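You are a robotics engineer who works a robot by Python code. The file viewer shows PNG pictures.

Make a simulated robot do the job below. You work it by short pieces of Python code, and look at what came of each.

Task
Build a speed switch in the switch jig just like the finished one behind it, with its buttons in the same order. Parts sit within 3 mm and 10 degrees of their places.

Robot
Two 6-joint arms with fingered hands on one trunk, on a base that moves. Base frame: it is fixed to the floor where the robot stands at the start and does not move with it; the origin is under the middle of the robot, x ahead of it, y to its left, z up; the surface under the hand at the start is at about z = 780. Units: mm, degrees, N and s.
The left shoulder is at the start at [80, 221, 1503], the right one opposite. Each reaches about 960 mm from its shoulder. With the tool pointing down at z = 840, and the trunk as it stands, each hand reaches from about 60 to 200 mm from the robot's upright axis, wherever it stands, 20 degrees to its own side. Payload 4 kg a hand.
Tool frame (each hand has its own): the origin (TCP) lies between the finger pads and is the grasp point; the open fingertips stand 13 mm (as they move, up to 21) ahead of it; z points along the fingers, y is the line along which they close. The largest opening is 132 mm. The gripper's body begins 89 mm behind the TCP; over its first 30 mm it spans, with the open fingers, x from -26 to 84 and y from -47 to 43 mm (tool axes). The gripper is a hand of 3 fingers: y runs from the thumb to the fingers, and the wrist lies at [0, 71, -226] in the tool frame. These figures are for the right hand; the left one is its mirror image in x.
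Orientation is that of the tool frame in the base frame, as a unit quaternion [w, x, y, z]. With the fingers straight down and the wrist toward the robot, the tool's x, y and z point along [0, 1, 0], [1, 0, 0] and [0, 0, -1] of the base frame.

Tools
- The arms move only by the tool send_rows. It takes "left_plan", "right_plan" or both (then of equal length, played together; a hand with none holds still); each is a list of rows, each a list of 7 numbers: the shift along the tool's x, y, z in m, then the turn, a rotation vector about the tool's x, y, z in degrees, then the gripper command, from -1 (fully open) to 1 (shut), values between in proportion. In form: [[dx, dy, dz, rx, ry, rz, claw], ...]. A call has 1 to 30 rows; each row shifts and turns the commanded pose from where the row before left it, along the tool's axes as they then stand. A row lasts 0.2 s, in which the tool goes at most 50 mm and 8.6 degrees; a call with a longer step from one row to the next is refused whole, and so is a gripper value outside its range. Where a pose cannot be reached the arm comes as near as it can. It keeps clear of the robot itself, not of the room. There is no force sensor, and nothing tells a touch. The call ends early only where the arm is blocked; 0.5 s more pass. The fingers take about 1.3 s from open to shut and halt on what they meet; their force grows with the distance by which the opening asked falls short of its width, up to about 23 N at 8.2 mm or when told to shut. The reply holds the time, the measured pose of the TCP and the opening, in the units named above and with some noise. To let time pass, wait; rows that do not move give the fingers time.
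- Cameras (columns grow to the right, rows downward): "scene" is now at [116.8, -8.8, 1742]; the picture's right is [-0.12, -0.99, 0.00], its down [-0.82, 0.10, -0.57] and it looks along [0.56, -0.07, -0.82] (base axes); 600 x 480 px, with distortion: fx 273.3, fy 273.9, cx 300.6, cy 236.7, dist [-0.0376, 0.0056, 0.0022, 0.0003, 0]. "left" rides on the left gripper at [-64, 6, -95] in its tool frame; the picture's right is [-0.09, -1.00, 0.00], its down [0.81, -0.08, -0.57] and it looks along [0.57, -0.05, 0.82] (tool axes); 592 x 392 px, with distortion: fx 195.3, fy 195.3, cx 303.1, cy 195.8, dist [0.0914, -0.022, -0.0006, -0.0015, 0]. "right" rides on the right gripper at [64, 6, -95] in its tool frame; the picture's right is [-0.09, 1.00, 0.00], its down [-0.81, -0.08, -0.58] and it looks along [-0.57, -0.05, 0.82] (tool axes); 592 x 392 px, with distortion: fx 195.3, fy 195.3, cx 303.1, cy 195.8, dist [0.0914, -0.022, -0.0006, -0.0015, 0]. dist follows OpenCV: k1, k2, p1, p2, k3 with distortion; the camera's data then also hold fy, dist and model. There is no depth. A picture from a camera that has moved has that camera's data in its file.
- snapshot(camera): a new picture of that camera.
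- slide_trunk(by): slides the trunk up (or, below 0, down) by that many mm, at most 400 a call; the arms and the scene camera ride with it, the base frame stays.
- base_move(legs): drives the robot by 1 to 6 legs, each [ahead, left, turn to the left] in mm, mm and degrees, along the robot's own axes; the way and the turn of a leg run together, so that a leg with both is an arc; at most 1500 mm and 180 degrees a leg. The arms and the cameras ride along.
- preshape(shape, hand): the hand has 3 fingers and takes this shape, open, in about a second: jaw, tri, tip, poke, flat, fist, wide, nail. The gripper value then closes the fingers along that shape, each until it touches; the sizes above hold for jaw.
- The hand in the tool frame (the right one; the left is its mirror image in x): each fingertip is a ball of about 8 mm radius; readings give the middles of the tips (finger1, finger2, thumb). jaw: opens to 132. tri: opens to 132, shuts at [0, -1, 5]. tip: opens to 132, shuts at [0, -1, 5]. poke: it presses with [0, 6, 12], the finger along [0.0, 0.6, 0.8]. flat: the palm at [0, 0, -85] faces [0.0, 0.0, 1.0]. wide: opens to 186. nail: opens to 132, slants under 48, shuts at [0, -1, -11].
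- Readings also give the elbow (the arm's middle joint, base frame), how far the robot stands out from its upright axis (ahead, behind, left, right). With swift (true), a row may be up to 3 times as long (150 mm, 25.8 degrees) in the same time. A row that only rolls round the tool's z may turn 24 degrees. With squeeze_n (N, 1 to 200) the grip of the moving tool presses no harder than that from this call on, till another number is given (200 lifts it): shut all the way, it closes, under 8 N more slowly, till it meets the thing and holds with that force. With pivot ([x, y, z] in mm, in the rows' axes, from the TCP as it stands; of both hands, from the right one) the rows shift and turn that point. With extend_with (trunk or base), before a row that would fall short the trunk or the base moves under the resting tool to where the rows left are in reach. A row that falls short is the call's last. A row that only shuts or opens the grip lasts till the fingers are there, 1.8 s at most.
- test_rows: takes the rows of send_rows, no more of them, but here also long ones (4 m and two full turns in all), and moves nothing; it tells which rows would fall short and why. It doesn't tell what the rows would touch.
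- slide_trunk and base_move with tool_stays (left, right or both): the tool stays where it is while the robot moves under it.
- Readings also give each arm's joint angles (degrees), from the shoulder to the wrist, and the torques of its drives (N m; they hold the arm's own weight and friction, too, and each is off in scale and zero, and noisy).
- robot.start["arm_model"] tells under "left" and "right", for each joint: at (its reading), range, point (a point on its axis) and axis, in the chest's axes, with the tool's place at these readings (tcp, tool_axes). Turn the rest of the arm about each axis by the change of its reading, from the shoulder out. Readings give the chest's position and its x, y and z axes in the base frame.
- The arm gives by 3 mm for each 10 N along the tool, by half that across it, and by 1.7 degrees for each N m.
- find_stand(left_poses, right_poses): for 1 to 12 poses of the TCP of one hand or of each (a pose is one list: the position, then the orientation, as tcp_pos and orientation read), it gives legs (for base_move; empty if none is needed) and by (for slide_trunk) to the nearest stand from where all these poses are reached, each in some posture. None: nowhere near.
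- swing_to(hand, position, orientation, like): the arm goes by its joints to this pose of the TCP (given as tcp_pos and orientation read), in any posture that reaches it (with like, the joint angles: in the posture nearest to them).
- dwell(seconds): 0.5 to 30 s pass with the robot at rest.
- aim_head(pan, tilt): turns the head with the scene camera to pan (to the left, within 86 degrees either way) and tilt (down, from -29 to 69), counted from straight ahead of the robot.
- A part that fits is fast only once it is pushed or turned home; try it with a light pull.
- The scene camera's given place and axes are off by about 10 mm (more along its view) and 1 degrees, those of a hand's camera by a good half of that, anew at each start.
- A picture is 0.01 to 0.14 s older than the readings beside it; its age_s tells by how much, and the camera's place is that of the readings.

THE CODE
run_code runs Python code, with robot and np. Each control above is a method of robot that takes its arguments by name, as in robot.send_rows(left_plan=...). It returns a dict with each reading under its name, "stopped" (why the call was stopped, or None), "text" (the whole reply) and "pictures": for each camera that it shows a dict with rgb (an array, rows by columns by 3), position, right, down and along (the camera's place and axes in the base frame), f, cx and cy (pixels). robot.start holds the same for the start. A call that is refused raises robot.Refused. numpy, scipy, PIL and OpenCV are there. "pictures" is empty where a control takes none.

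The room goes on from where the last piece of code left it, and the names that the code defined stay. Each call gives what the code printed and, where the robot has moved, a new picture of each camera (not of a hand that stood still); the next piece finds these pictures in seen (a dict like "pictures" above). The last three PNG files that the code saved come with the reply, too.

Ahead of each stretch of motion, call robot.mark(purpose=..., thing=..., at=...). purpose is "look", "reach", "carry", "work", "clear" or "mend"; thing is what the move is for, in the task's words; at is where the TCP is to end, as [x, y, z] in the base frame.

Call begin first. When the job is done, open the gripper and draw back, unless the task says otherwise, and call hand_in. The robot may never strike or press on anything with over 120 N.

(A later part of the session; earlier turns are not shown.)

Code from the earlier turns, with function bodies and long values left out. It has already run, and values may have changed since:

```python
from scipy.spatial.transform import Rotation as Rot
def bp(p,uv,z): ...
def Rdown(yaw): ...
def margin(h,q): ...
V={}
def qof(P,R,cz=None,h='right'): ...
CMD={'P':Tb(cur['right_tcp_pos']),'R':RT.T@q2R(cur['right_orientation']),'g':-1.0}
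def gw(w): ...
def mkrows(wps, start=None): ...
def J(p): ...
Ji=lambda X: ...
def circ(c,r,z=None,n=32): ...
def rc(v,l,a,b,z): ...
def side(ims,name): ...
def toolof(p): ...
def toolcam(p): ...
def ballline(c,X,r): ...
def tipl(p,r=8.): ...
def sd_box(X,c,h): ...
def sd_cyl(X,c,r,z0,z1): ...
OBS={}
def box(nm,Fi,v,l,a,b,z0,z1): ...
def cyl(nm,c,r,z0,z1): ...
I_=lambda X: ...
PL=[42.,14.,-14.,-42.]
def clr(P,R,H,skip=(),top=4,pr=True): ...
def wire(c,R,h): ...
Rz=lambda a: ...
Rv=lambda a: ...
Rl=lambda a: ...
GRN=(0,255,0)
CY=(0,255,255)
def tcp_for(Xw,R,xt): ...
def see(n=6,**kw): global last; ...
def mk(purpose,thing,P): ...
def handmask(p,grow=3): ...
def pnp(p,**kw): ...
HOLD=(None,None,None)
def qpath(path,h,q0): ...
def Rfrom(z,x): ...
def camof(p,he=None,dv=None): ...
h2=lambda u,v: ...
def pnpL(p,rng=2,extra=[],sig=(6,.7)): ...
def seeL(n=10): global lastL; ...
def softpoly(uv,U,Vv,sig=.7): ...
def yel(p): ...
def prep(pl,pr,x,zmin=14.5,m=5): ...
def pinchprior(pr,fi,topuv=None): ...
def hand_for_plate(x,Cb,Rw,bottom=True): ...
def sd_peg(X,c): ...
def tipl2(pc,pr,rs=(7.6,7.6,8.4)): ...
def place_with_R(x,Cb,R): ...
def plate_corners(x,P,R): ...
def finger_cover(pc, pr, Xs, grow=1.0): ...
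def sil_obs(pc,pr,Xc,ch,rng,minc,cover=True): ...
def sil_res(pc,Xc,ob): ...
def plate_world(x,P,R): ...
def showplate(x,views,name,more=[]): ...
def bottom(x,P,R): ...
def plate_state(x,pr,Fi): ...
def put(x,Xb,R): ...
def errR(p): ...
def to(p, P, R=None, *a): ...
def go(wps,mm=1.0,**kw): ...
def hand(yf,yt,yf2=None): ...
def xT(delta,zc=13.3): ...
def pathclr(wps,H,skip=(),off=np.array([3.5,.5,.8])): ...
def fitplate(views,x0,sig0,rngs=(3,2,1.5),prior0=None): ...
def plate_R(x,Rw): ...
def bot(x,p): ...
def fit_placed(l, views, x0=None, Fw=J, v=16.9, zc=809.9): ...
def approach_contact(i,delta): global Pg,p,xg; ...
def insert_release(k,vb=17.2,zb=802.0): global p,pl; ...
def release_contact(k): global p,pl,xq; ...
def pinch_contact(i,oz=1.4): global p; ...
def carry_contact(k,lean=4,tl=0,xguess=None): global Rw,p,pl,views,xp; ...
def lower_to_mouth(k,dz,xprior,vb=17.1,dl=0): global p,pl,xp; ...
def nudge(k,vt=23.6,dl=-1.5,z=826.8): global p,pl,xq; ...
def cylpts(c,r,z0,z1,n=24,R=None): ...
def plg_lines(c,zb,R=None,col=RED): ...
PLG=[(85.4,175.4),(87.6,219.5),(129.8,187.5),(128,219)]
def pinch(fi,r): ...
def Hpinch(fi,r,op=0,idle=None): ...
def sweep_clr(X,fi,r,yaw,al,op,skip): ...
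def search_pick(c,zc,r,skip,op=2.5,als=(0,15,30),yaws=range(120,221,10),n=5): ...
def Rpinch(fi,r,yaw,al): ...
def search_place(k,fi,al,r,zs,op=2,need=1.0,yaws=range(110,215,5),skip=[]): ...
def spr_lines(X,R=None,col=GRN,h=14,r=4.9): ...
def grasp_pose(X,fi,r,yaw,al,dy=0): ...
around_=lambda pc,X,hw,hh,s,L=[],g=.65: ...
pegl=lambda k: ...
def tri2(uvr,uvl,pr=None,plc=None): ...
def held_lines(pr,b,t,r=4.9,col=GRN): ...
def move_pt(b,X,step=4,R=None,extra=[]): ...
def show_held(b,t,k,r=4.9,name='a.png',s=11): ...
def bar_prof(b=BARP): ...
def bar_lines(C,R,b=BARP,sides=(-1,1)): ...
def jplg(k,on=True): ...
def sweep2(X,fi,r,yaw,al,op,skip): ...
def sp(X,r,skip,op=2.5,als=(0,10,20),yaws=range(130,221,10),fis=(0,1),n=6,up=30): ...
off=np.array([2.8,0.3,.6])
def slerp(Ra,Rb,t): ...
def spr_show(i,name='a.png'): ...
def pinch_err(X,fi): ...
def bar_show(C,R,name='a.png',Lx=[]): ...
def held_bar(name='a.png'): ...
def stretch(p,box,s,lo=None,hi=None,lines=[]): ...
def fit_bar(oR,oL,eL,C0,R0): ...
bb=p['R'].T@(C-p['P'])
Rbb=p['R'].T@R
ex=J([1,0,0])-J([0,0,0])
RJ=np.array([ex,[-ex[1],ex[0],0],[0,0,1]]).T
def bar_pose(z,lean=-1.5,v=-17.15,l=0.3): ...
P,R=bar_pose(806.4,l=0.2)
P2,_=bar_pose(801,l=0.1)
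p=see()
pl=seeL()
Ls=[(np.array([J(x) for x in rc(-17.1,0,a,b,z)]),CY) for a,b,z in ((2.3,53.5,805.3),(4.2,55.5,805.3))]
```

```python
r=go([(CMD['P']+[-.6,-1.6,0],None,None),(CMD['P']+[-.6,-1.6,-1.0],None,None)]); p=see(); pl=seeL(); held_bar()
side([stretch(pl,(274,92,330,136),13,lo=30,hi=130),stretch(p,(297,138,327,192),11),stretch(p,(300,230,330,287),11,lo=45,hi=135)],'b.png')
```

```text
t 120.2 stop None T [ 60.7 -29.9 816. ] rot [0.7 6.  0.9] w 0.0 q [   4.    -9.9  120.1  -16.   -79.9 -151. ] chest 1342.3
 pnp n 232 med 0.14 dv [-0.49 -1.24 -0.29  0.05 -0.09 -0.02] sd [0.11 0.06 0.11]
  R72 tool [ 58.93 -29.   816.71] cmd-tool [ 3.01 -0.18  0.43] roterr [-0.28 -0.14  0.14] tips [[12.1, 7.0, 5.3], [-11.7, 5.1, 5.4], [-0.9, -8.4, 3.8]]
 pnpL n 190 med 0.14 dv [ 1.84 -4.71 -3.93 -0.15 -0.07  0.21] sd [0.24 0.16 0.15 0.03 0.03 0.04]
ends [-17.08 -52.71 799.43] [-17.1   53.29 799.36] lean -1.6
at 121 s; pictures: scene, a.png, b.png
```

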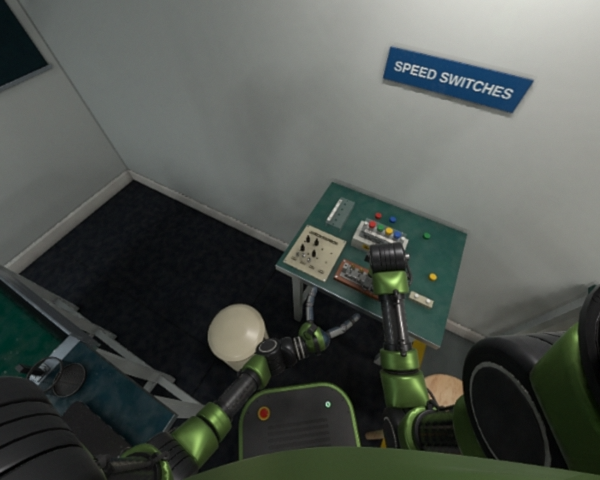

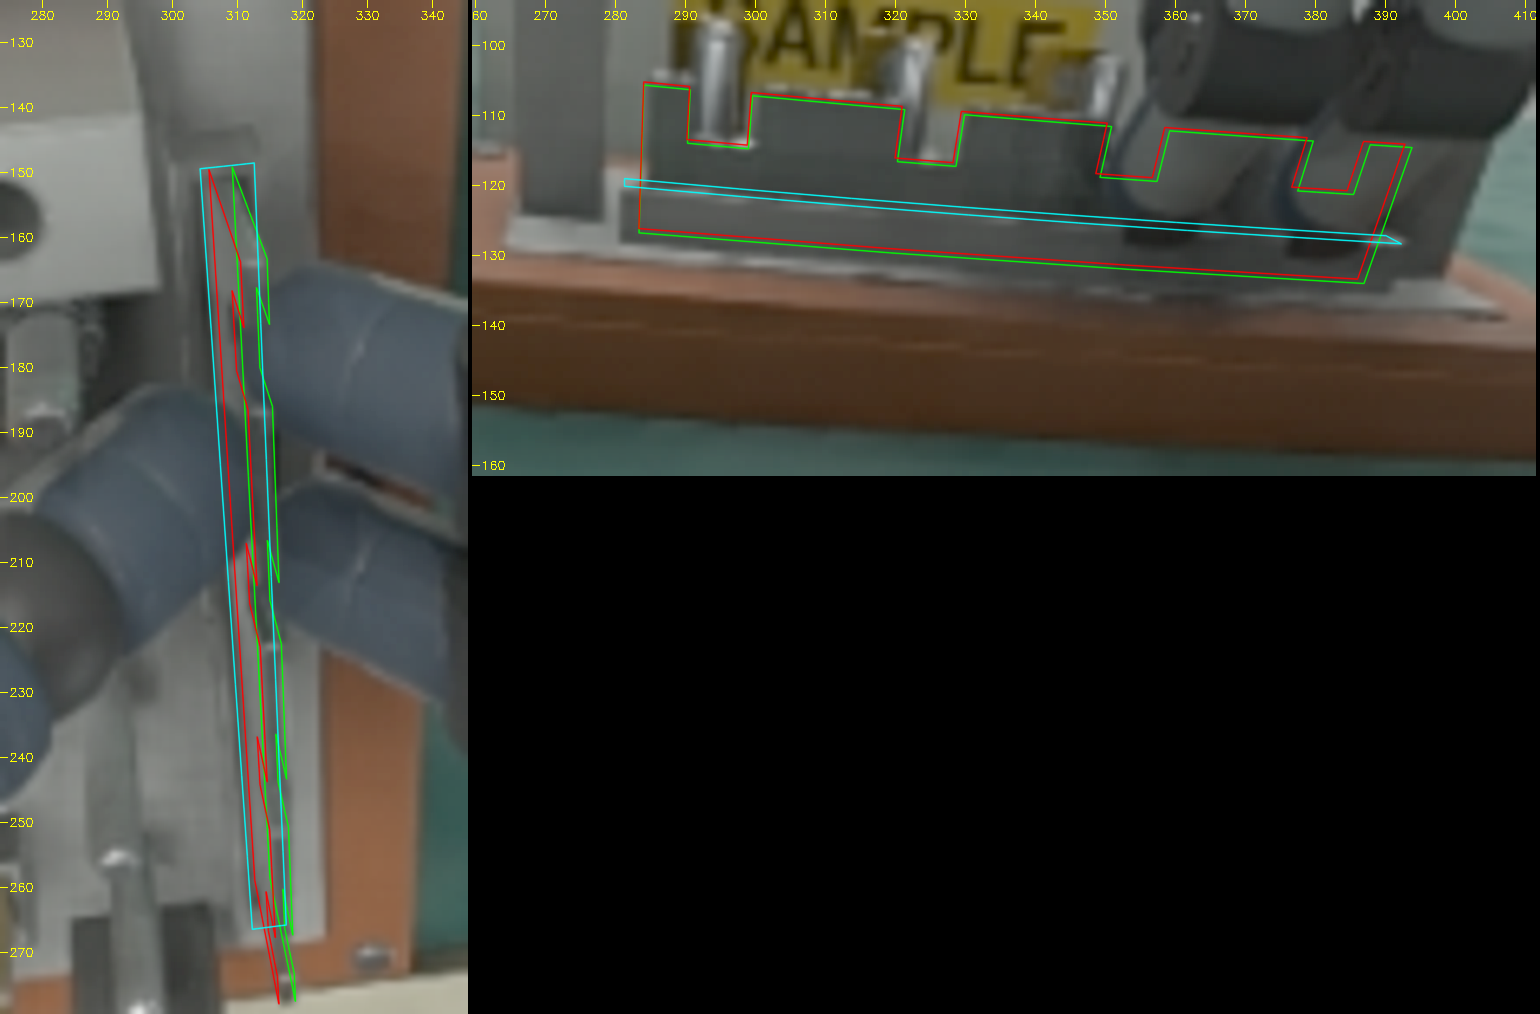

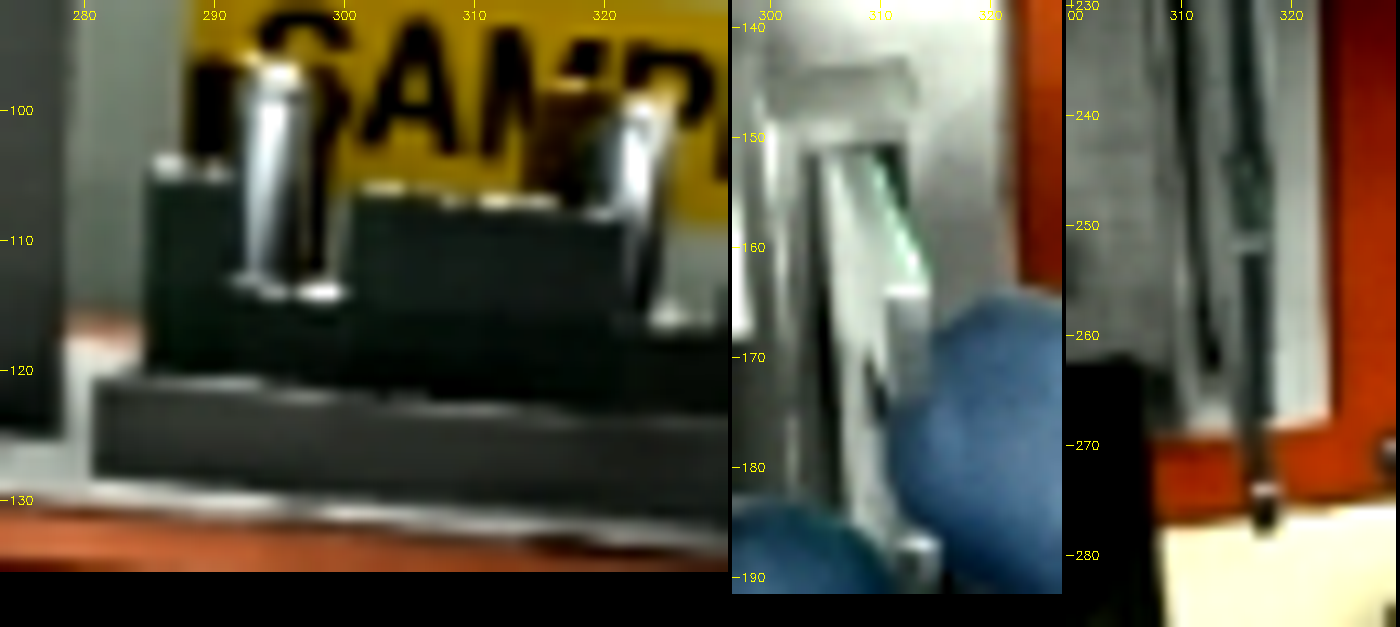

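```python
box('jbar',Ji,-17.1,0,1.2,52,798,816.2)
def Rcage(yaw,tx=3,ty=0): return Rdown(yaw)@Rot.from_euler('yx',[ty,-tx],degrees=True).as_matrix()
def cage(r):
    d=np.sqrt((7.8+r)**2-144); y0=(8.5+r-d)/2-.3; return np.array([0,y0,4.4]),y0+d,y0-8.5-r
def cage_clr(X,r,yaw,op,skip,tx=3,ty=0,sink=1.3):
    c,yf,yt=cage(r); R=Rcage(yaw,tx,ty); P=np.array(X,float)-R@c
    H=np.r_[hand(yf+op,yt-op),hand(yf-sink,yt+sink*.6)]; Xs=P+H[:,:3]@R.T; o=[]
    for k,f in OBS.items():
        if k in skip: continue
        d=f(Xs)-H[:,3]; i=d.argmin(); o.append((round(float(d[i]),1),k,['f1','f2','th'][(i//27)%3]))
    o.sort(); return o[:3],P,R
def cs(X,r,skip,yaws,op=2.5,**kw):
    for yaw in yaws:
        o,P,R=cage_clr(X,r,yaw,op,skip,**kw); print('  ',yaw,round(min(margin('right',qof(P,R)),margin('right',qof(P+[0,0,30],R)))),o)
new=[bp(camof(V['R62']),uv,819.3) for uv in ((249.7,186.2),(280.7,250.7),(184.4,239.6))]; print(np.round(new,1),PLG)
print('pick'); cs([*PLG[0],799.5],7,['tpb0','tps0'],range(155,190,5))
print('place k3'); cs(J([0,-42,832]),7,['peg3'],range(145,170,5),op=2)
```

```text
[[ 85.7 175.7 819.3]
 [ 87.5 219.5 819.3]
 [130.1 187.5 819.3]] [(85.4, 175.4), (87.6, 219.5), (129.8, 187.5), (128, 219)]
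pick
   155 18 [(-1.6, 'ts1', 'f1'), (-0.8, 'tpega2', 'f2'), (2.3, 'tpega1', 'f1')]
   160 20 [(-0.6, 'tpega2', 'f2'), (-0.3, 'ts1', 'f1'), (1.4, 'tpega1', 'f1')]
   165 23 [(-0.5, 'tpega2', 'f2'), (0.6, 'tpega1', 'f1'), (1.1, 'ts1', 'f1')]
   170 25 [(-0.3, 'tpega2', 'f2'), (-0.1, 'tpega1', 'f1'), (2.7, 'ts1', 'f1')]
   175 28 [(-0.6, 'tpega1', 'f1'), (0.1, 'tpega2', 'f2'), (1.7, 'ts1', 'f2')]
   180 30 [(-1.0, 'tpega1', 'f1'), (0.2, 'tps2', 'th'), (0.2, 'ts1', 'f2')]
   185 32 [(-2.5, 'tps2', 'th'), (-1.1, 'tpega1', 'f1'), (-1.1, 'ts1', 'f2')]
place k3
   145 15 [(-1.4, 'post-1', 'th'), (1.6, 'c3', 'th'), (5.9, 'peg2', 'f2')]
   150 17 [(0.0, 'post-1', 'th'), (1.2, 'c3', 'th'), (6.3, 'peg2', 'f2')]
   155 20 [(-0.0, 'post-1', 'f1'), (0.9, 'c3', 'th'), (6.9, 'peg2', 'f2')]
   160 22 [(-1.1, 'post-1', 'f1'), (0.8, 'c3', 'th'), (7.6, 'peg2', 'f2')]
   165 23 [(-2.0, 'post-1', 'f1'), (0.8, 'c3', 'th'), (8.1, 'peg2', 'f2')]
at 121 s; pictures: none, as the robot has not moved
```

```python
PLG[0]=(85.6,175.6); PLG[2]=(130,187.5)
def pin_pose(X,fi,r,yaw,al=0,tx=2,dx=-.25,y0=-.4):
    c=pinch(fi,r)[0].copy(); c[0]+=dx*(1 if fi==0 else -1); c[1]=y0; c[2]=4.4
    R=Rpinch(fi,r,yaw,al)@Rot.from_euler('x',-tx,degrees=True).as_matrix(); return np.array(X,float)-R@c,R
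Xs=np.array([*PLG[1],813.3]); Pg,Rg=pin_pose(Xs,0,3.6,180); print(Pg,pinch(0,3.6),margin('right',qof(Pg,Rg)))
clr(Pg,Rg,Hpinch(0,3.6,2.5),skip=['tps1'],top=5)
mk('clear','latch bar',CMD['P']+[0,0,25])
r=go([(None,None,gw(5))]); p=see(); pl=seeL()
bar_show(J([-17.1,0,798.2]),RJ)
```

```text
[ 87.35 225.43 817.71] (array([6.18, 0.  , 4.25]), array([0.51, 0.86, 0.  ]), np.float64(9.802598675588374), np.float64(-10.402598675588376)) 33.406614073549946
[(4.5, 'tpb1', 'th:0'), (4.8, 'ts2', 'f1:0'), (5.6, 'tps3', 'th:8'), (9.7, 'ts3', 'f1:0'), (14.4, 'tpega3', 'f2:0')]
t 121.9 stop None T [ 60.8 -30.  816.4] rot [0.9 6.  0.9] w 4.2 q [   4.    -9.9  120.1  -15.9  -79.9 -151.1] chest 1342.2
 pnp n 237 med 0.13 dv [-0.48 -1.24 -0.28  0.04 -0.09 -0.01] sd [0.12 0.07 0.11]
  R73 tool [ 59.01 -29.17 817.03] cmd-tool [ 2.94 -0.01  0.1 ] roterr [-0.26 -0.15  0.16] tips [[11.7, 10.2, 4.5], [-12.2, 10.8, 5.5], [0.2, -10.3, 3.5]]
 pnpL n 191 med 0.14 dv [ 1.89 -4.72 -3.96 -0.15 -0.08  0.21] sd [0.24 0.16 0.15 0.03 0.03 0.04]
at 122 s; pictures: scene, right, a.png
```

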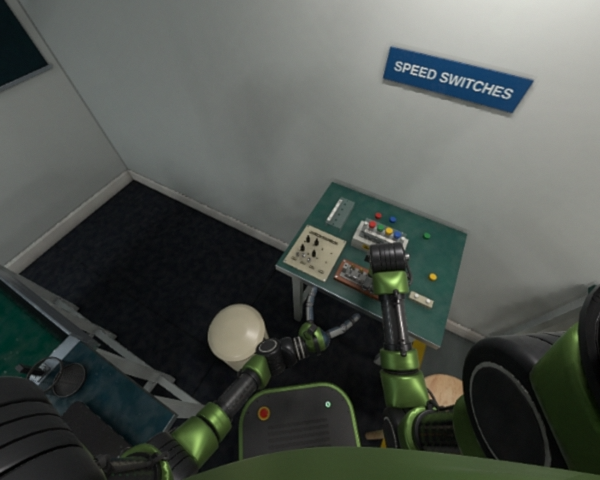

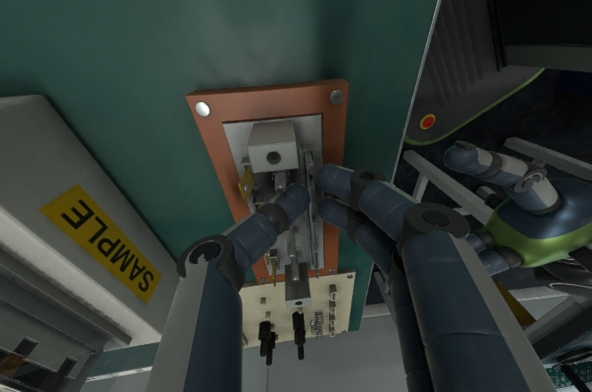

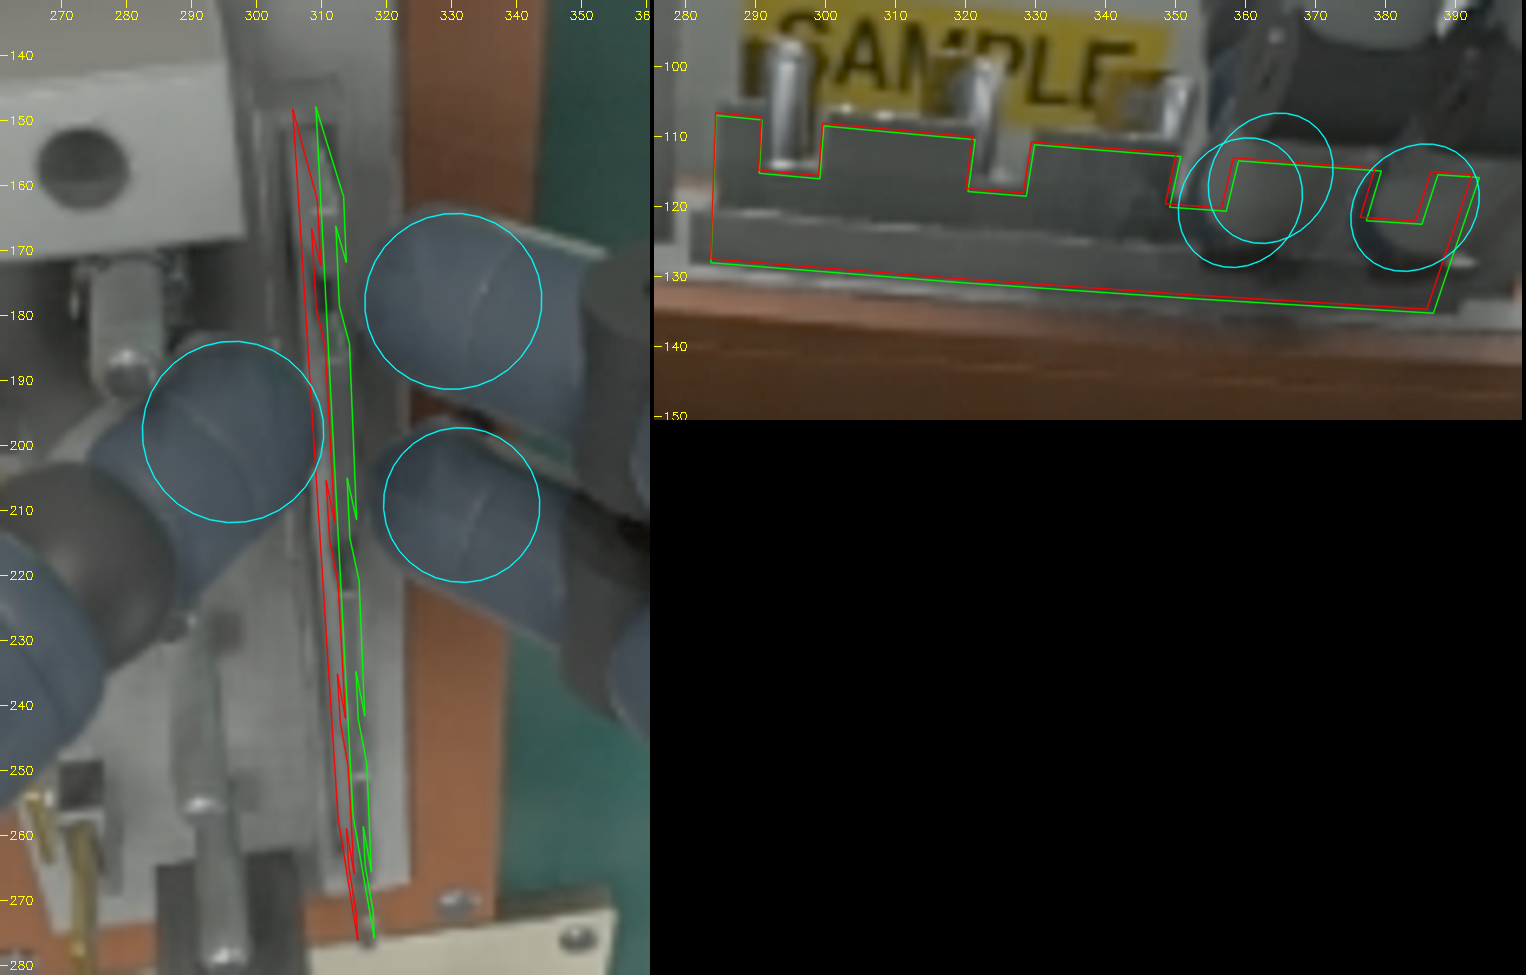

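```python
P0=CMD['P'].copy(); R0=CMD['R']
mk('reach','plunger',Pg)
wps=[(P0+[0,0,8],None,None,8),(P0+[0,0,24],None,None,16),(P0+[3,20,38],slerp(R0,Rg,.2),gw(9),28),(Pg+off+[-3,-40,34],Rg,gw(8.4),48),(Pg+off+[0,-8,27],Rg,None,34),(Pg+off+[0,0,15],Rg,None,15)]
pathclr(wps,hand(12,-12))
r=go(wps); p=see(); pl=seeL(); print(p['P']-Pg)
def plg_show(i,name='a.png',zb=787.3):
    L=plg_lines(PLG[i],zb); c=[*PLG[i],808]
    side([around_(p,c,36,44,9,L+tipl2(p,p)),around_(pl,c,34,40,10,L+tipl2(pl,p))],name)
plg_show(1)
L=bar_lines(J([-17.1,0,798.2]),RJ)
side([around_(pl,J([0,0,812]),85,32,8,L)],'b.png')
```

```text
clear [1.5, 9.2, 17.8, 18.3, 10.7, 26.7, 28.1, 21.3, 13.7, 3.9] margin [21, 20, 22, 27, 27, 27, 27, 28, 30, 32]
t 124.6 stop None T [ 89.4 224.6 831.8] rot [-0.1  2.1  0.2] w 9.0 q [ -21.5   19.5   87.   -31.   -84.1 -126.7] chest 1343.5
 pnp n 63 med 0.06 dv [-0.66 -0.46 -0.44 -0.01  0.02  0.04] sd [0.23 0.27 0.09]
  R74 tool [ 87.43 225.69 833.41] cmd-tool [ 2.72  0.04 -0.1 ] roterr [-0.2   0.14  0.2 ] tips [[11.7, 13.8, 5.5], [-12.0, 12.1, 4.7], [-0.4, -13.9, 3.9]]
 pnpL n 232 med 0.13 dv [ 1.78 -4.55 -3.91 -0.17 -0.1   0.23] sd [0.24 0.17 0.14 0.03 0.03 0.04]
[ 0.08  0.26 15.7 ]
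at 125 s; pictures: scene, right, a.png, b.png
```

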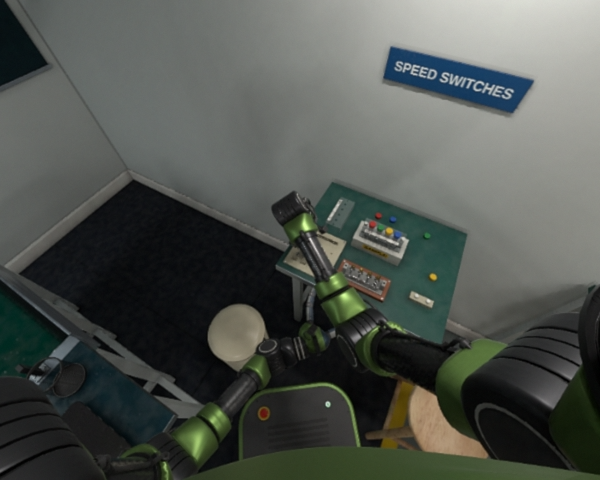

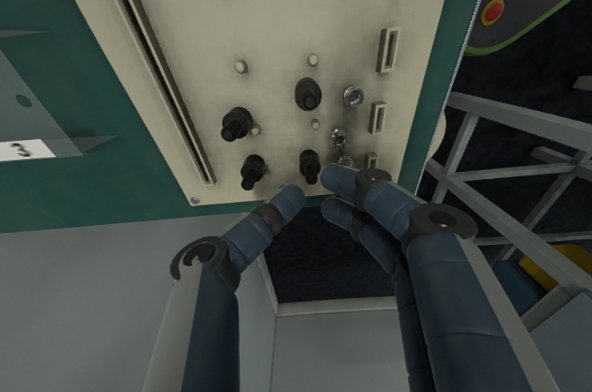

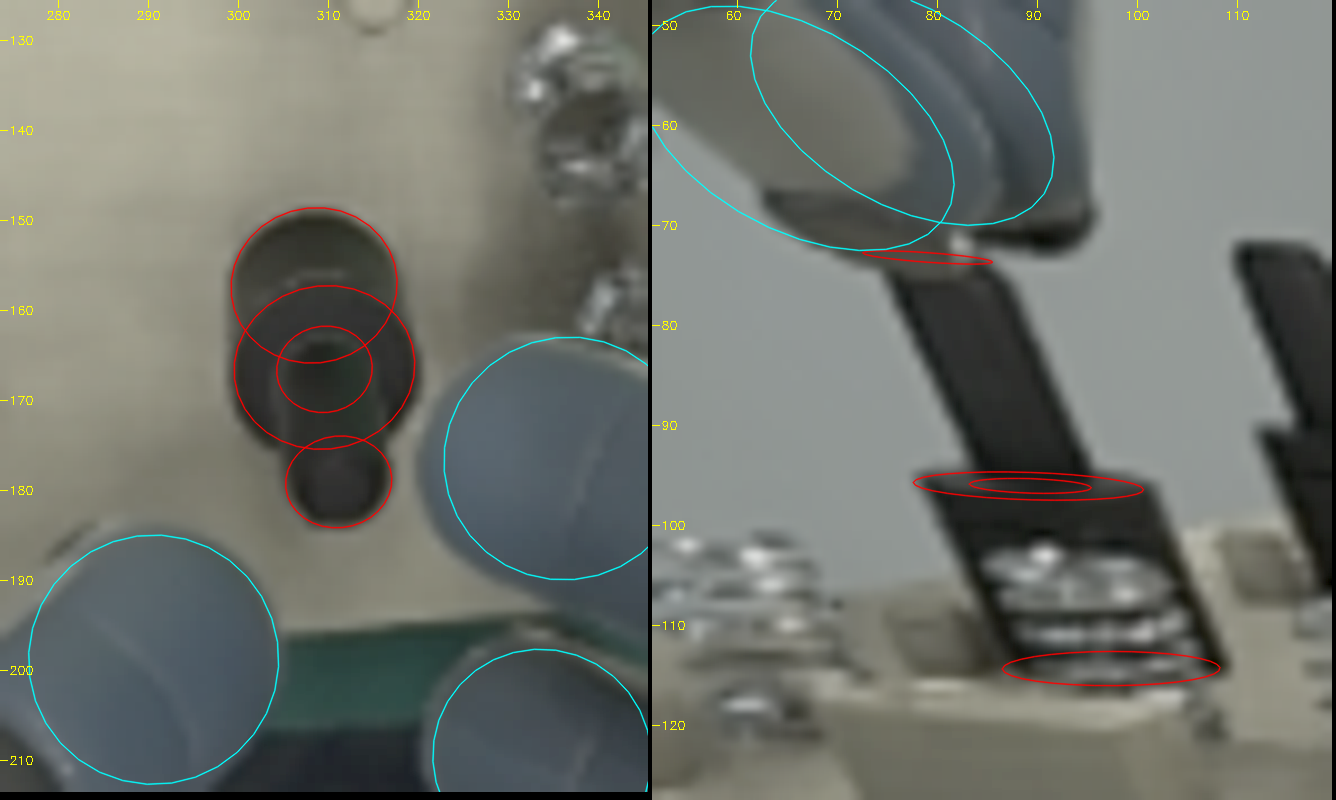

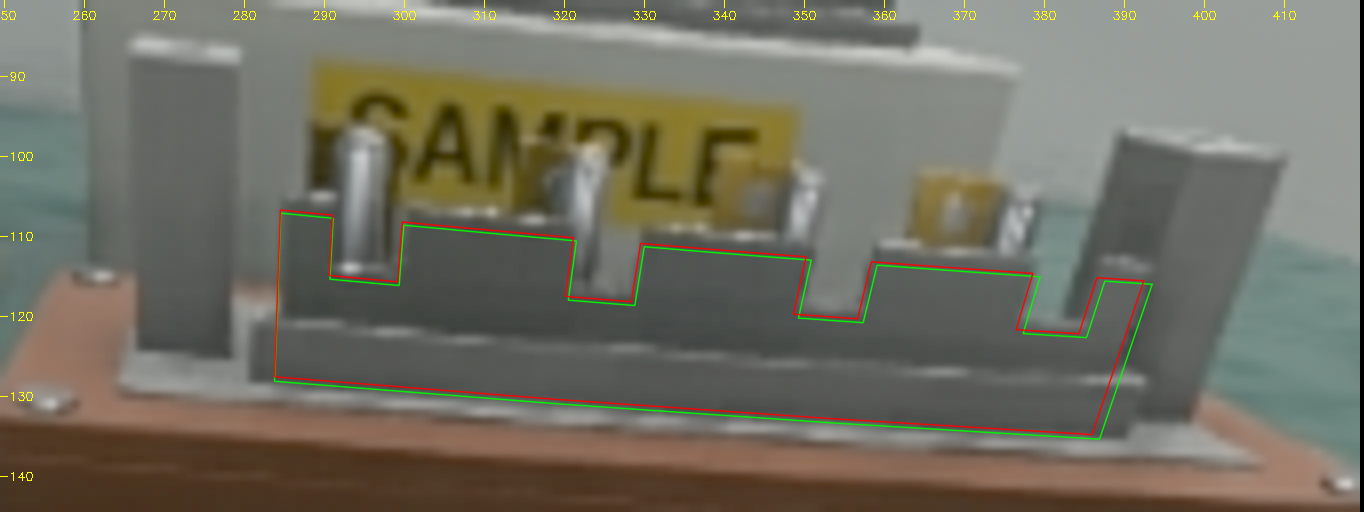

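```python
PLG[1]=(87.5,219.6); Xs=np.array([*PLG[1],813.3]); Pg,Rg=pin_pose(Xs,0,3.6,180)
r=go([to(p,Pg+[0,0,6],Rg,10),to(p,Pg,Rg,6)]); p=see(); pl=seeL(); print(p['P']-Pg, 'stem in tool',p['R'].T@(Xs-p['P'])); plg_show(1)
```

```text
t 125.5 stop None T [ 89.9 224.4 816.8] rot [-0.2  2.1 -0.2] w 9.0 q [ -21.6   19.2   84.6  -31.4  -82.1 -124.8] chest 1343.5
 pnp n 57 med 0.07 dv [-0.2  -0.74  0.31  0.02  0.01 -0.  ] sd [0.22 0.29 0.08]
  R75 tool [ 86.77 226.34 816.34] cmd-tool [ 3.2  -0.78  1.27] roterr [-0.5   0.34 -0.06] tips [[11.7, 13.8, 5.5], [-12.0, 12.1, 4.7], [-0.4, -13.9, 3.9]]
 pnpL n 229 med 0.12 dv [ 1.76 -4.46 -3.9  -0.17 -0.11  0.24] sd [0.24 0.16 0.14 0.03 0.03 0.04]
[-0.48  0.81 -1.37] stem in tool [ 6.72 -0.88  3.04]
at 126 s; pictures: scene, right, a.png
```

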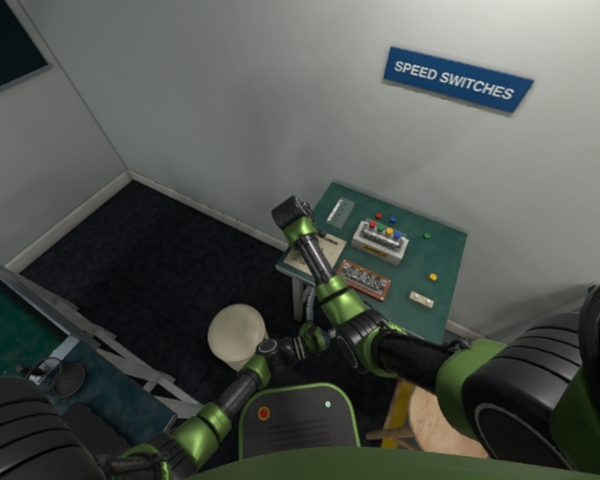

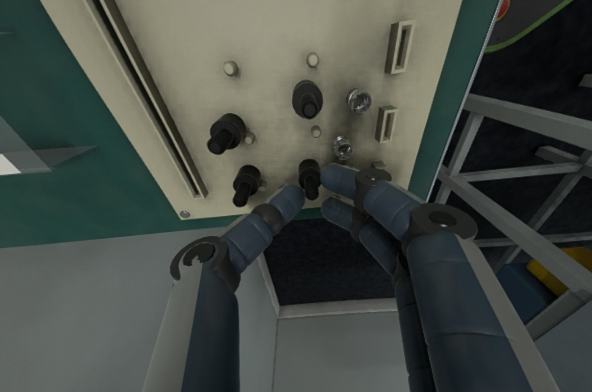

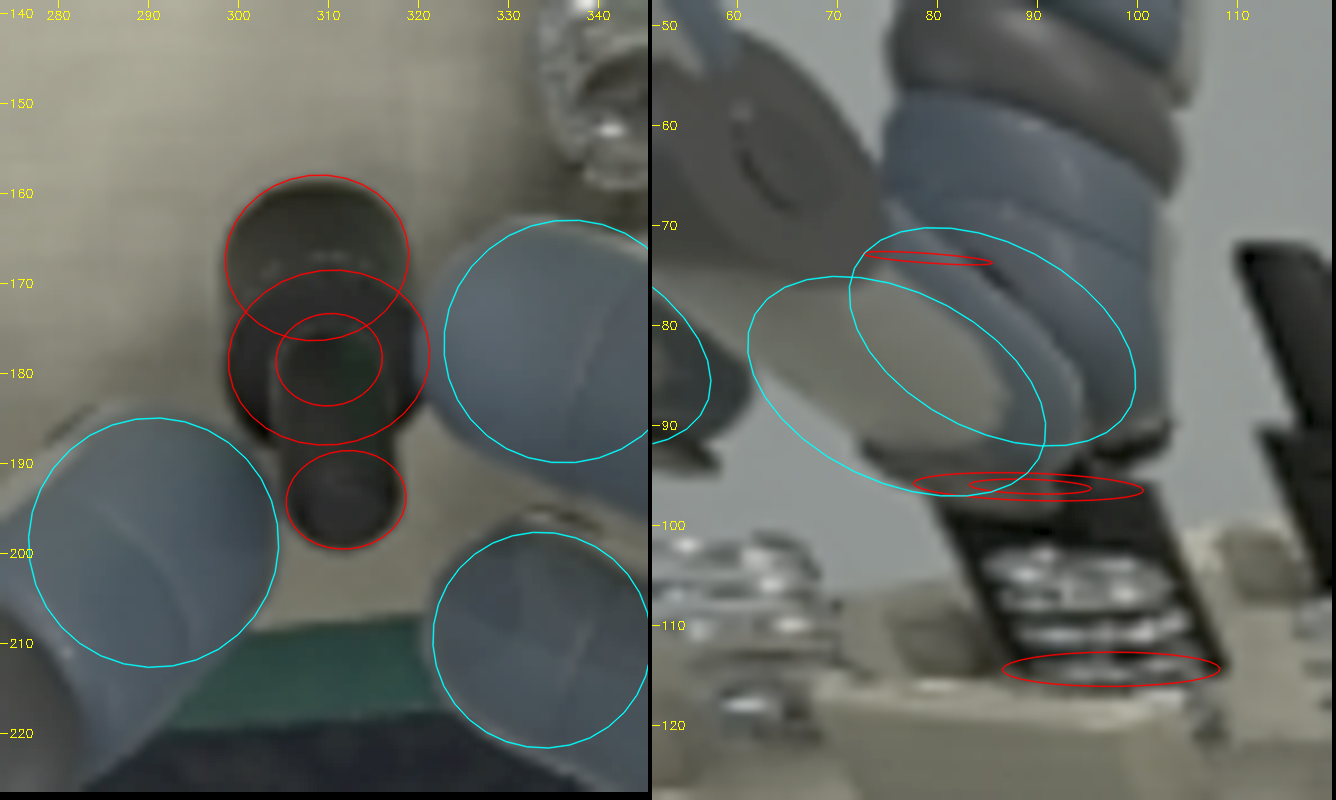

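```python
r=go([(None,None,gw(1.2))],squeeze_n=4); p=see(); pl=seeL(); print('stem in tool',p['R'].T@(Xs-p['P'])); plg_show(1)
```

```text
t 126.6 stop None T [ 89.9 226.2 816.9] rot [-0.1  2.1 -0.3] w 2.0 q [ -21.6   19.3   84.4  -31.4  -82.1 -124.8] chest 1343.4
 pnp n 36 med 0.03 dv [-1.    0.13 -0.73 -0.    0.03  0.01] sd [0.42 0.43 0.48]
  R76 tool [ 88.17 227.41 815.46] cmd-tool [ 1.81 -1.85  2.16] roterr [-0.36  0.25 -0.05] tips [[12.0, 8.6, 5.8], [-12.2, 5.2, 3.3], [0.0, -8.6, 3.2]]
 pnpL n 230 med 0.13 dv [ 1.75 -4.44 -3.94 -0.18 -0.11  0.23] sd [0.24 0.16 0.14 0.03 0.03 0.04]
stem in tool [7.81 0.55 2.2 ]
at 127 s; pictures: scene, right, a.png
```

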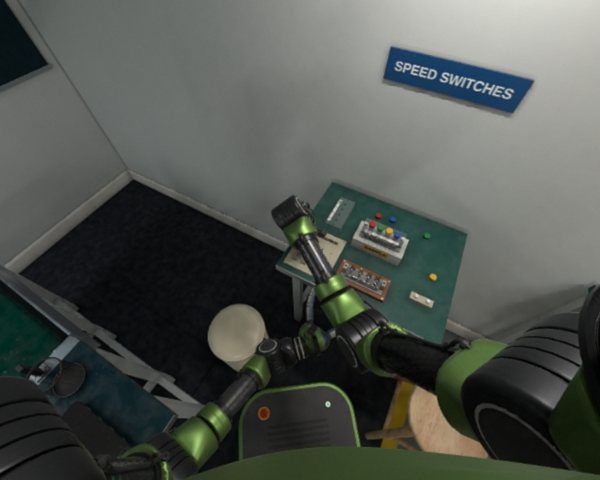

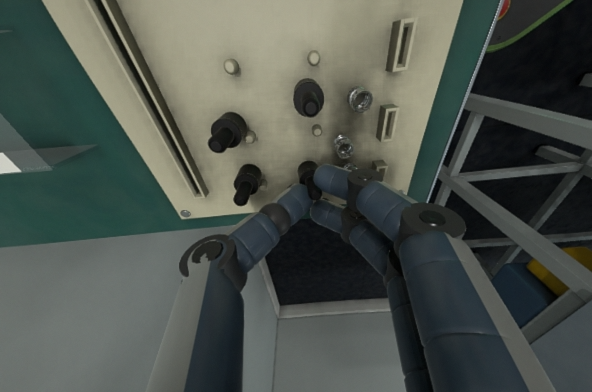

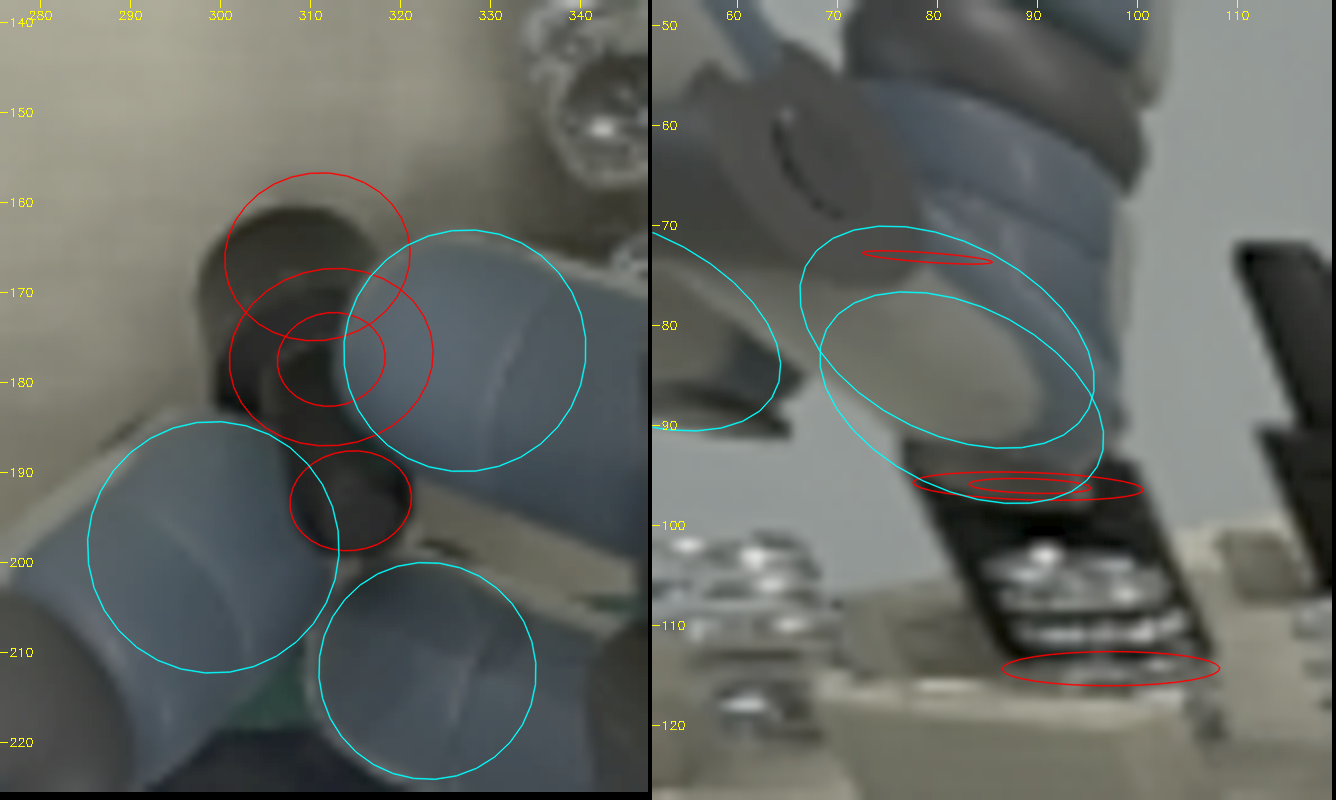

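```python
for k in ('tpb1','tps1'): OBS.pop(k)
pb=np.array([5.2,-2.3,27.5]); pt=np.array([6.6,1.0,-4.3])
def upright(b,t,yaw,res=0):
    # tool orientation near Rdown(yaw) that makes the held axis vertical
    R=Rdown(yaw); a=R@(t-b); a/=np.linalg.norm(a); rv=np.cross(a,[0,0,1.]); ang=np.arcsin(np.linalg.norm(rv))
    return Rot.from_rotvec(rv/np.linalg.norm(rv)*ang*(1-res)).as_matrix()@R
Rp=upright(pb,pt,180); Pp=J([0,-42,813])-Rp@pb; print(Pp,Rp[:,2])
mk('carry','plunger',Pp)
P0=CMD['P'].copy(); R0=CMD['R']
wps=[(P0+[0,0,7],None,None,7),(P0+[0,0,22],None,None,15),(P0+[0,-6,44],None,None,23),(P0+[-2,-34,56],None,None,32),(Pp+off+[0,36,32],Rp,None,45),(Pp+off+[0,8,29],Rp,None,30),(Pp+off+[0,0,19],Rp,None,13)]
def heldclr(wps,b,r,skip=('tray','table')):
    rows,path,e=mkrows(wps); G=circ((0,0,0),r)
    print('held',[round(float(min(f(P-off+R@b+G).min() for k,f in OBS.items() if k not in skip)),1) for P,R in path])
pathclr(wps,hand(8.6,-8.6,5)); heldclr(wps,pb,7)
r=go(wps); p=see(); pl=seeL()
def held_plg(k,name='a.png',s=10):
    B_=p['P']+p['R']@pb; T_=p['P']+p['R']@pt; z=(T_-B_)/np.linalg.norm(T_-B_); R=Rfrom(z,[1,0,0])
    L=plg_lines(B_,B_[2],R,GRN)+pegl(k)[:1]+pegl(k)[2:]; print('foot',Ji(B_),'lean',np.degrees(z[:2]).round(1))
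    side([around_(p,B_+[0,0,8],30,38,s,L,g=.55),around_(pl,B_+[0,0,10],26,34,12,L,g=.55)],name)
held_plg(3)
```

```text
[ 76.73 -37.56 840.34] [-0.1  -0.04 -0.99]
clear [11.0, 23.6, 39.0, 41.8, 42.1, 44.7, 30.9, 31.0, 36.2, 32.5, 20.2] margin [33, 31, 28, 26, 24, 24, 23, 23, 21, 18, 17]
held [3.7, 14.8, 31.6, 26.1, 31.3, 38.1, 15.8, 21.1, 21.0, 18.0, 8.3]
t 129.4 stop None T [ 79.5 -39.3 860.2] rot [-2.5  6.2 -0. ] w 2.1 q [   4.9   -5.   122.8  -18.1  -88.6 -154.9] chest 1343.3
 pnp n 245 med 0.14 dv [-1.46 -0.52  0.32 -0.13 -0.03  0.02] sd [0.18 0.09 0.12]
  R77 tool [ 76.76 -37.62 859.59] cmd-tool [2.77 0.36 0.35] roterr [ 0.02  0.25 -0.07] tips [[12.0, 8.6, 5.8], [-12.2, 5.2, 3.3], [0.0, -8.6, 3.2]]
 pnpL n 235 med 0.12 dv [ 1.88 -4.65 -4.03 -0.15 -0.08  0.21] sd [0.23 0.16 0.14 0.02 0.03 0.04]
foot [ -0.1  -42.05 832.25] lean [ 0.3 -0. ]
at 129 s; pictures: scene, right, a.png
```

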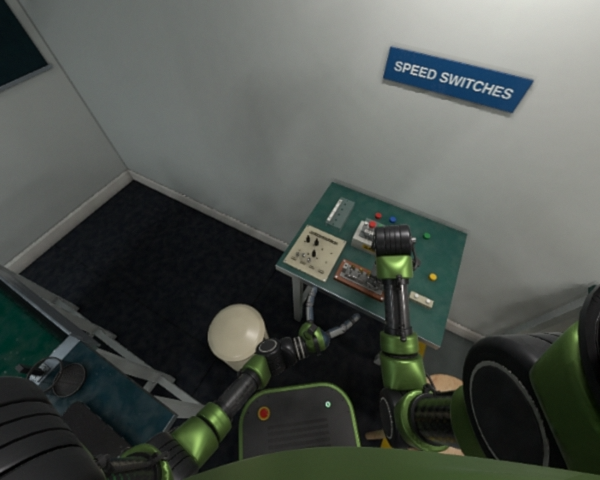

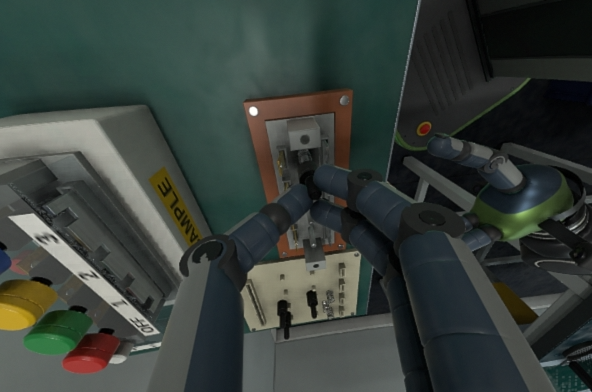

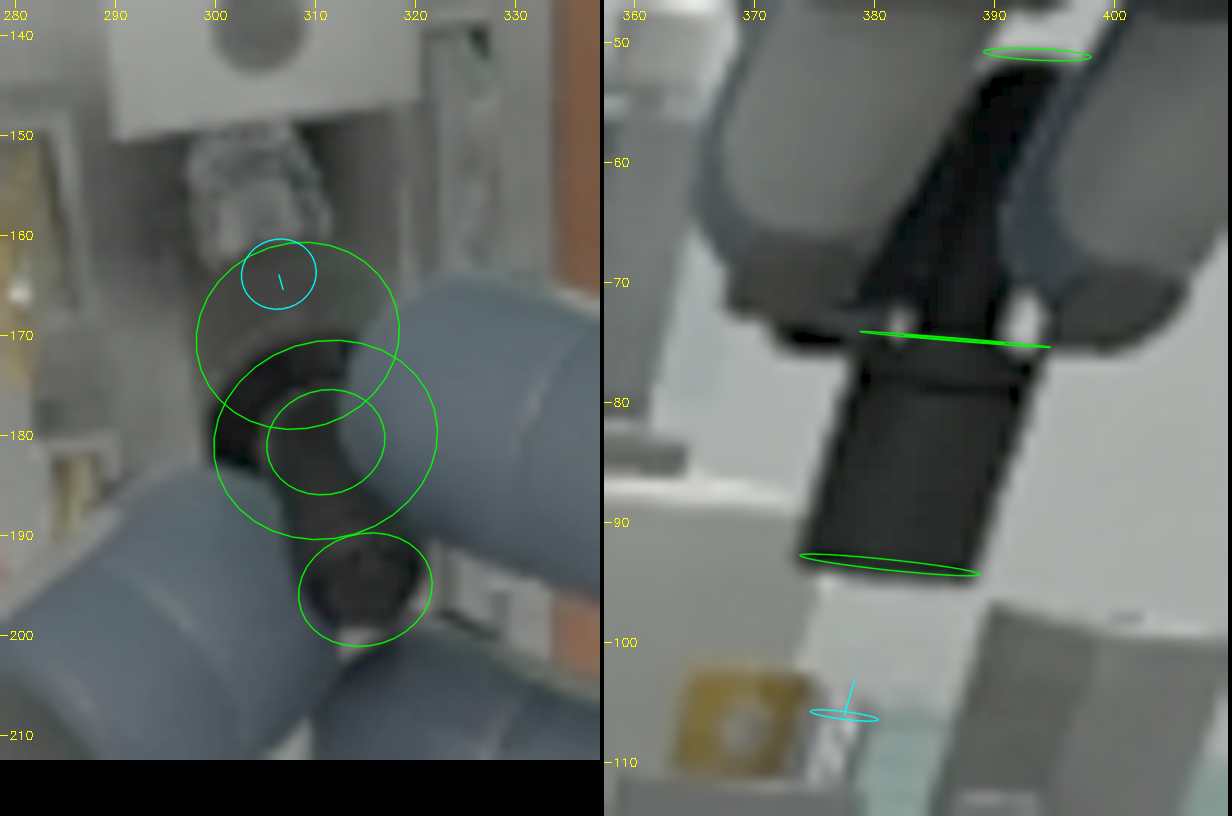

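```python
pb=np.array([5.1,-2.4,28.2]); pt=np.array([6.3,0.8,-3.6])
r=go([to(p,J([0,-42,825])-p['R']@pb,p['R'],7),to(p,J([0,-42,820])-p['R']@pb,p['R'],3)]); p=see(); pl=seeL(); held_plg(3)
```

```text
t 130.3 stop None T [ 79.2 -38.5 848.5] rot [-2.5  6.1 -0. ] w 2.1 q [   4.8   -5.7  121.4  -18.2  -86.7 -154.3] chest 1343.2
 pnp n 237 med 0.15 dv [ 0.15  0.64  0.6   0.08 -0.11  0.01] sd [0.17 0.09 0.11]
  R78 tool [ 76.65 -37.87 848.46] cmd-tool [ 2.95  0.58 -0.06] roterr [-0.    0.26 -0.09] tips [[12.0, 8.6, 5.8], [-12.2, 5.2, 3.3], [0.0, -8.6, 3.2]]
 pnpL n 227 med 0.13 dv [ 1.9  -4.75 -3.98 -0.14 -0.09  0.21] sd [0.23 0.16 0.14 0.02 0.03 0.04]
foot [ -0.19 -42.24 820.41] lean [0.4 0.4]
at 130 s; pictures: scene, right, a.png
```

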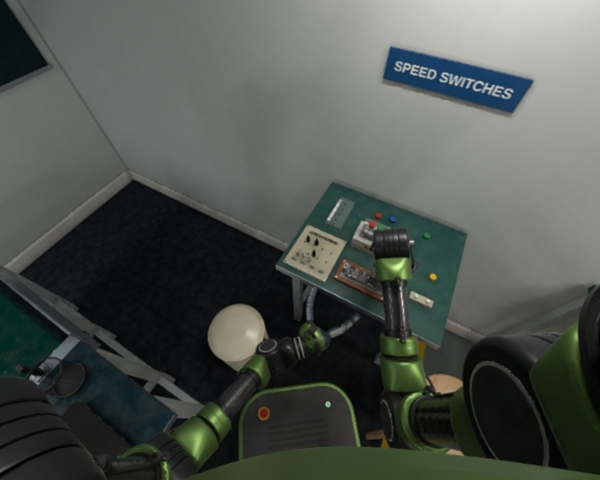

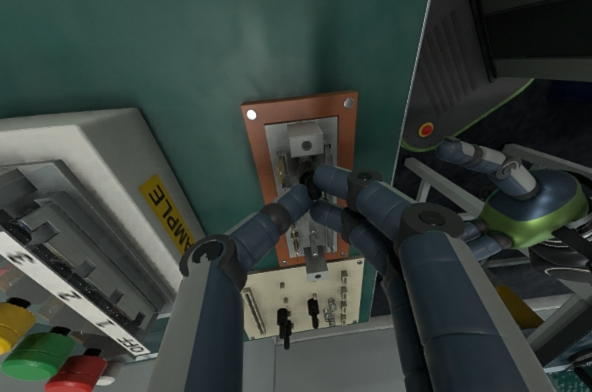

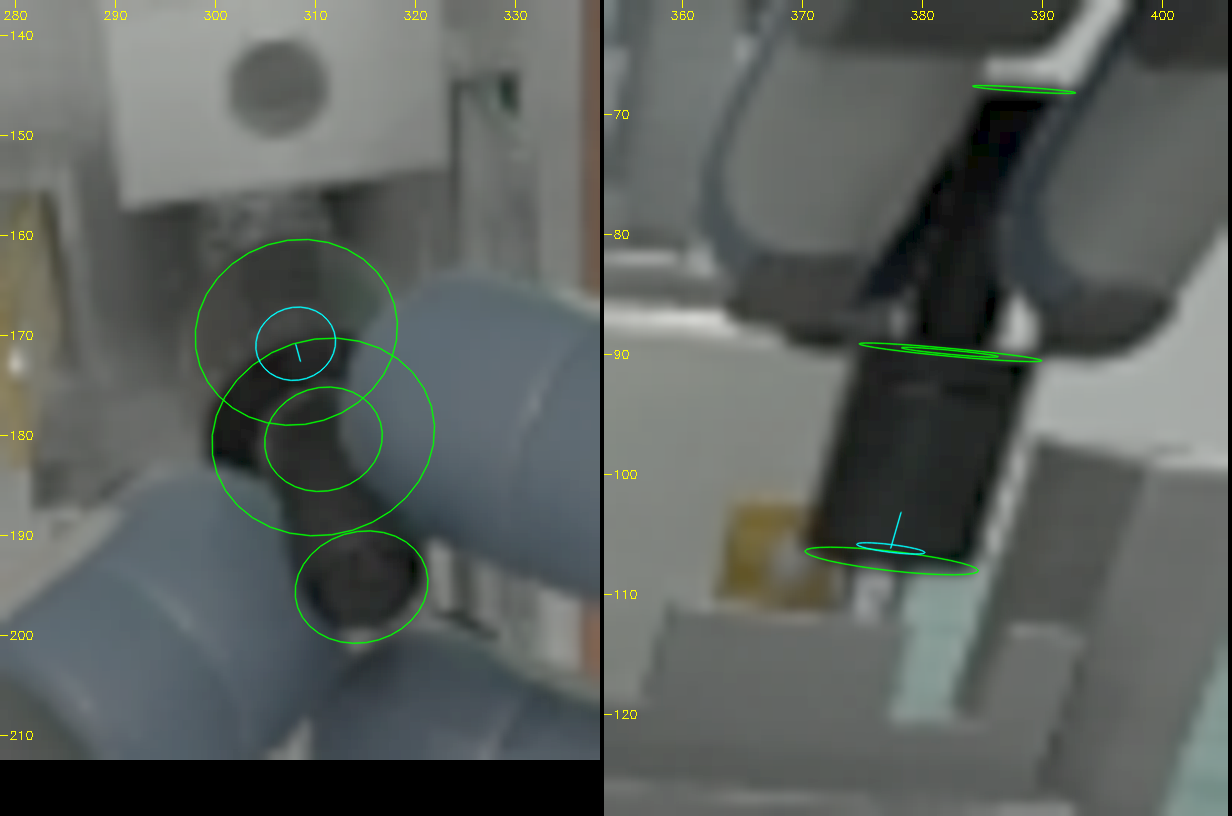

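```python
P=J([0,-42,813.8])-p['R']@pb; clr(P,p['R'],hand(12.5,-12.5),skip=['peg3','s3'])
r=go([to(p,P,p['R'],3.5),HOLD]); mk('clear','plunger',CMD['P']+[0,0,20]); r=go([(None,None,gw(8))]); p=see(); pl=seeL()
def seat_show(k,zb=812.2,name='a.png'):
    c=J([0,PL[k],zb]); L=plg_lines(c,zb,None,GRN)
    side([around_(p,c+[0,0,12],34,42,9,L,g=.55),around_(pl,c+[0,0,14],28,34,12,L,g=.55)],name)
seat_show(3)
```

```text
[(5.6, 'post-1', 'f1:0'), (6.2, 'c3', 'th:0'), (12.6, 'peg2', 'f2:0'), (13.0, 'c2', 'th:0')]
t 131.1 stop None T [ 78.2 -38.4 841.8] rot [-2.5  6.1 -0. ] w 0.1 q [   4.7   -6.   120.5  -18.3  -85.6 -153.8] chest 1343.3
t 132.4 stop None T [ 78.4 -38.6 841.6] rot [-2.5  6.1 -0. ] w 7.9 q [   4.8   -6.   120.5  -18.3  -85.5 -153.8] chest 1343.2
 pnp n 259 med 0.15 dv [-0.86  0.39  0.68  0.03 -0.1   0.02] sd [0.16 0.08 0.1 ]
  R79 tool [ 76.92 -37.16 841.55] cmd-tool [2.87 0.1  0.23] roterr [ 0.03  0.18 -0.09] tips [[11.8, 13.2, 5.9], [-11.9, 10.8, 5.3], [-0.4, -12.9, 4.0]]
 pnpL n 214 med 0.11 dv [ 1.86 -4.77 -3.91 -0.15 -0.1   0.21] sd [0.24 0.16 0.15 0.02 0.03 0.04]
at 132 s; pictures: scene, right, a.png
```

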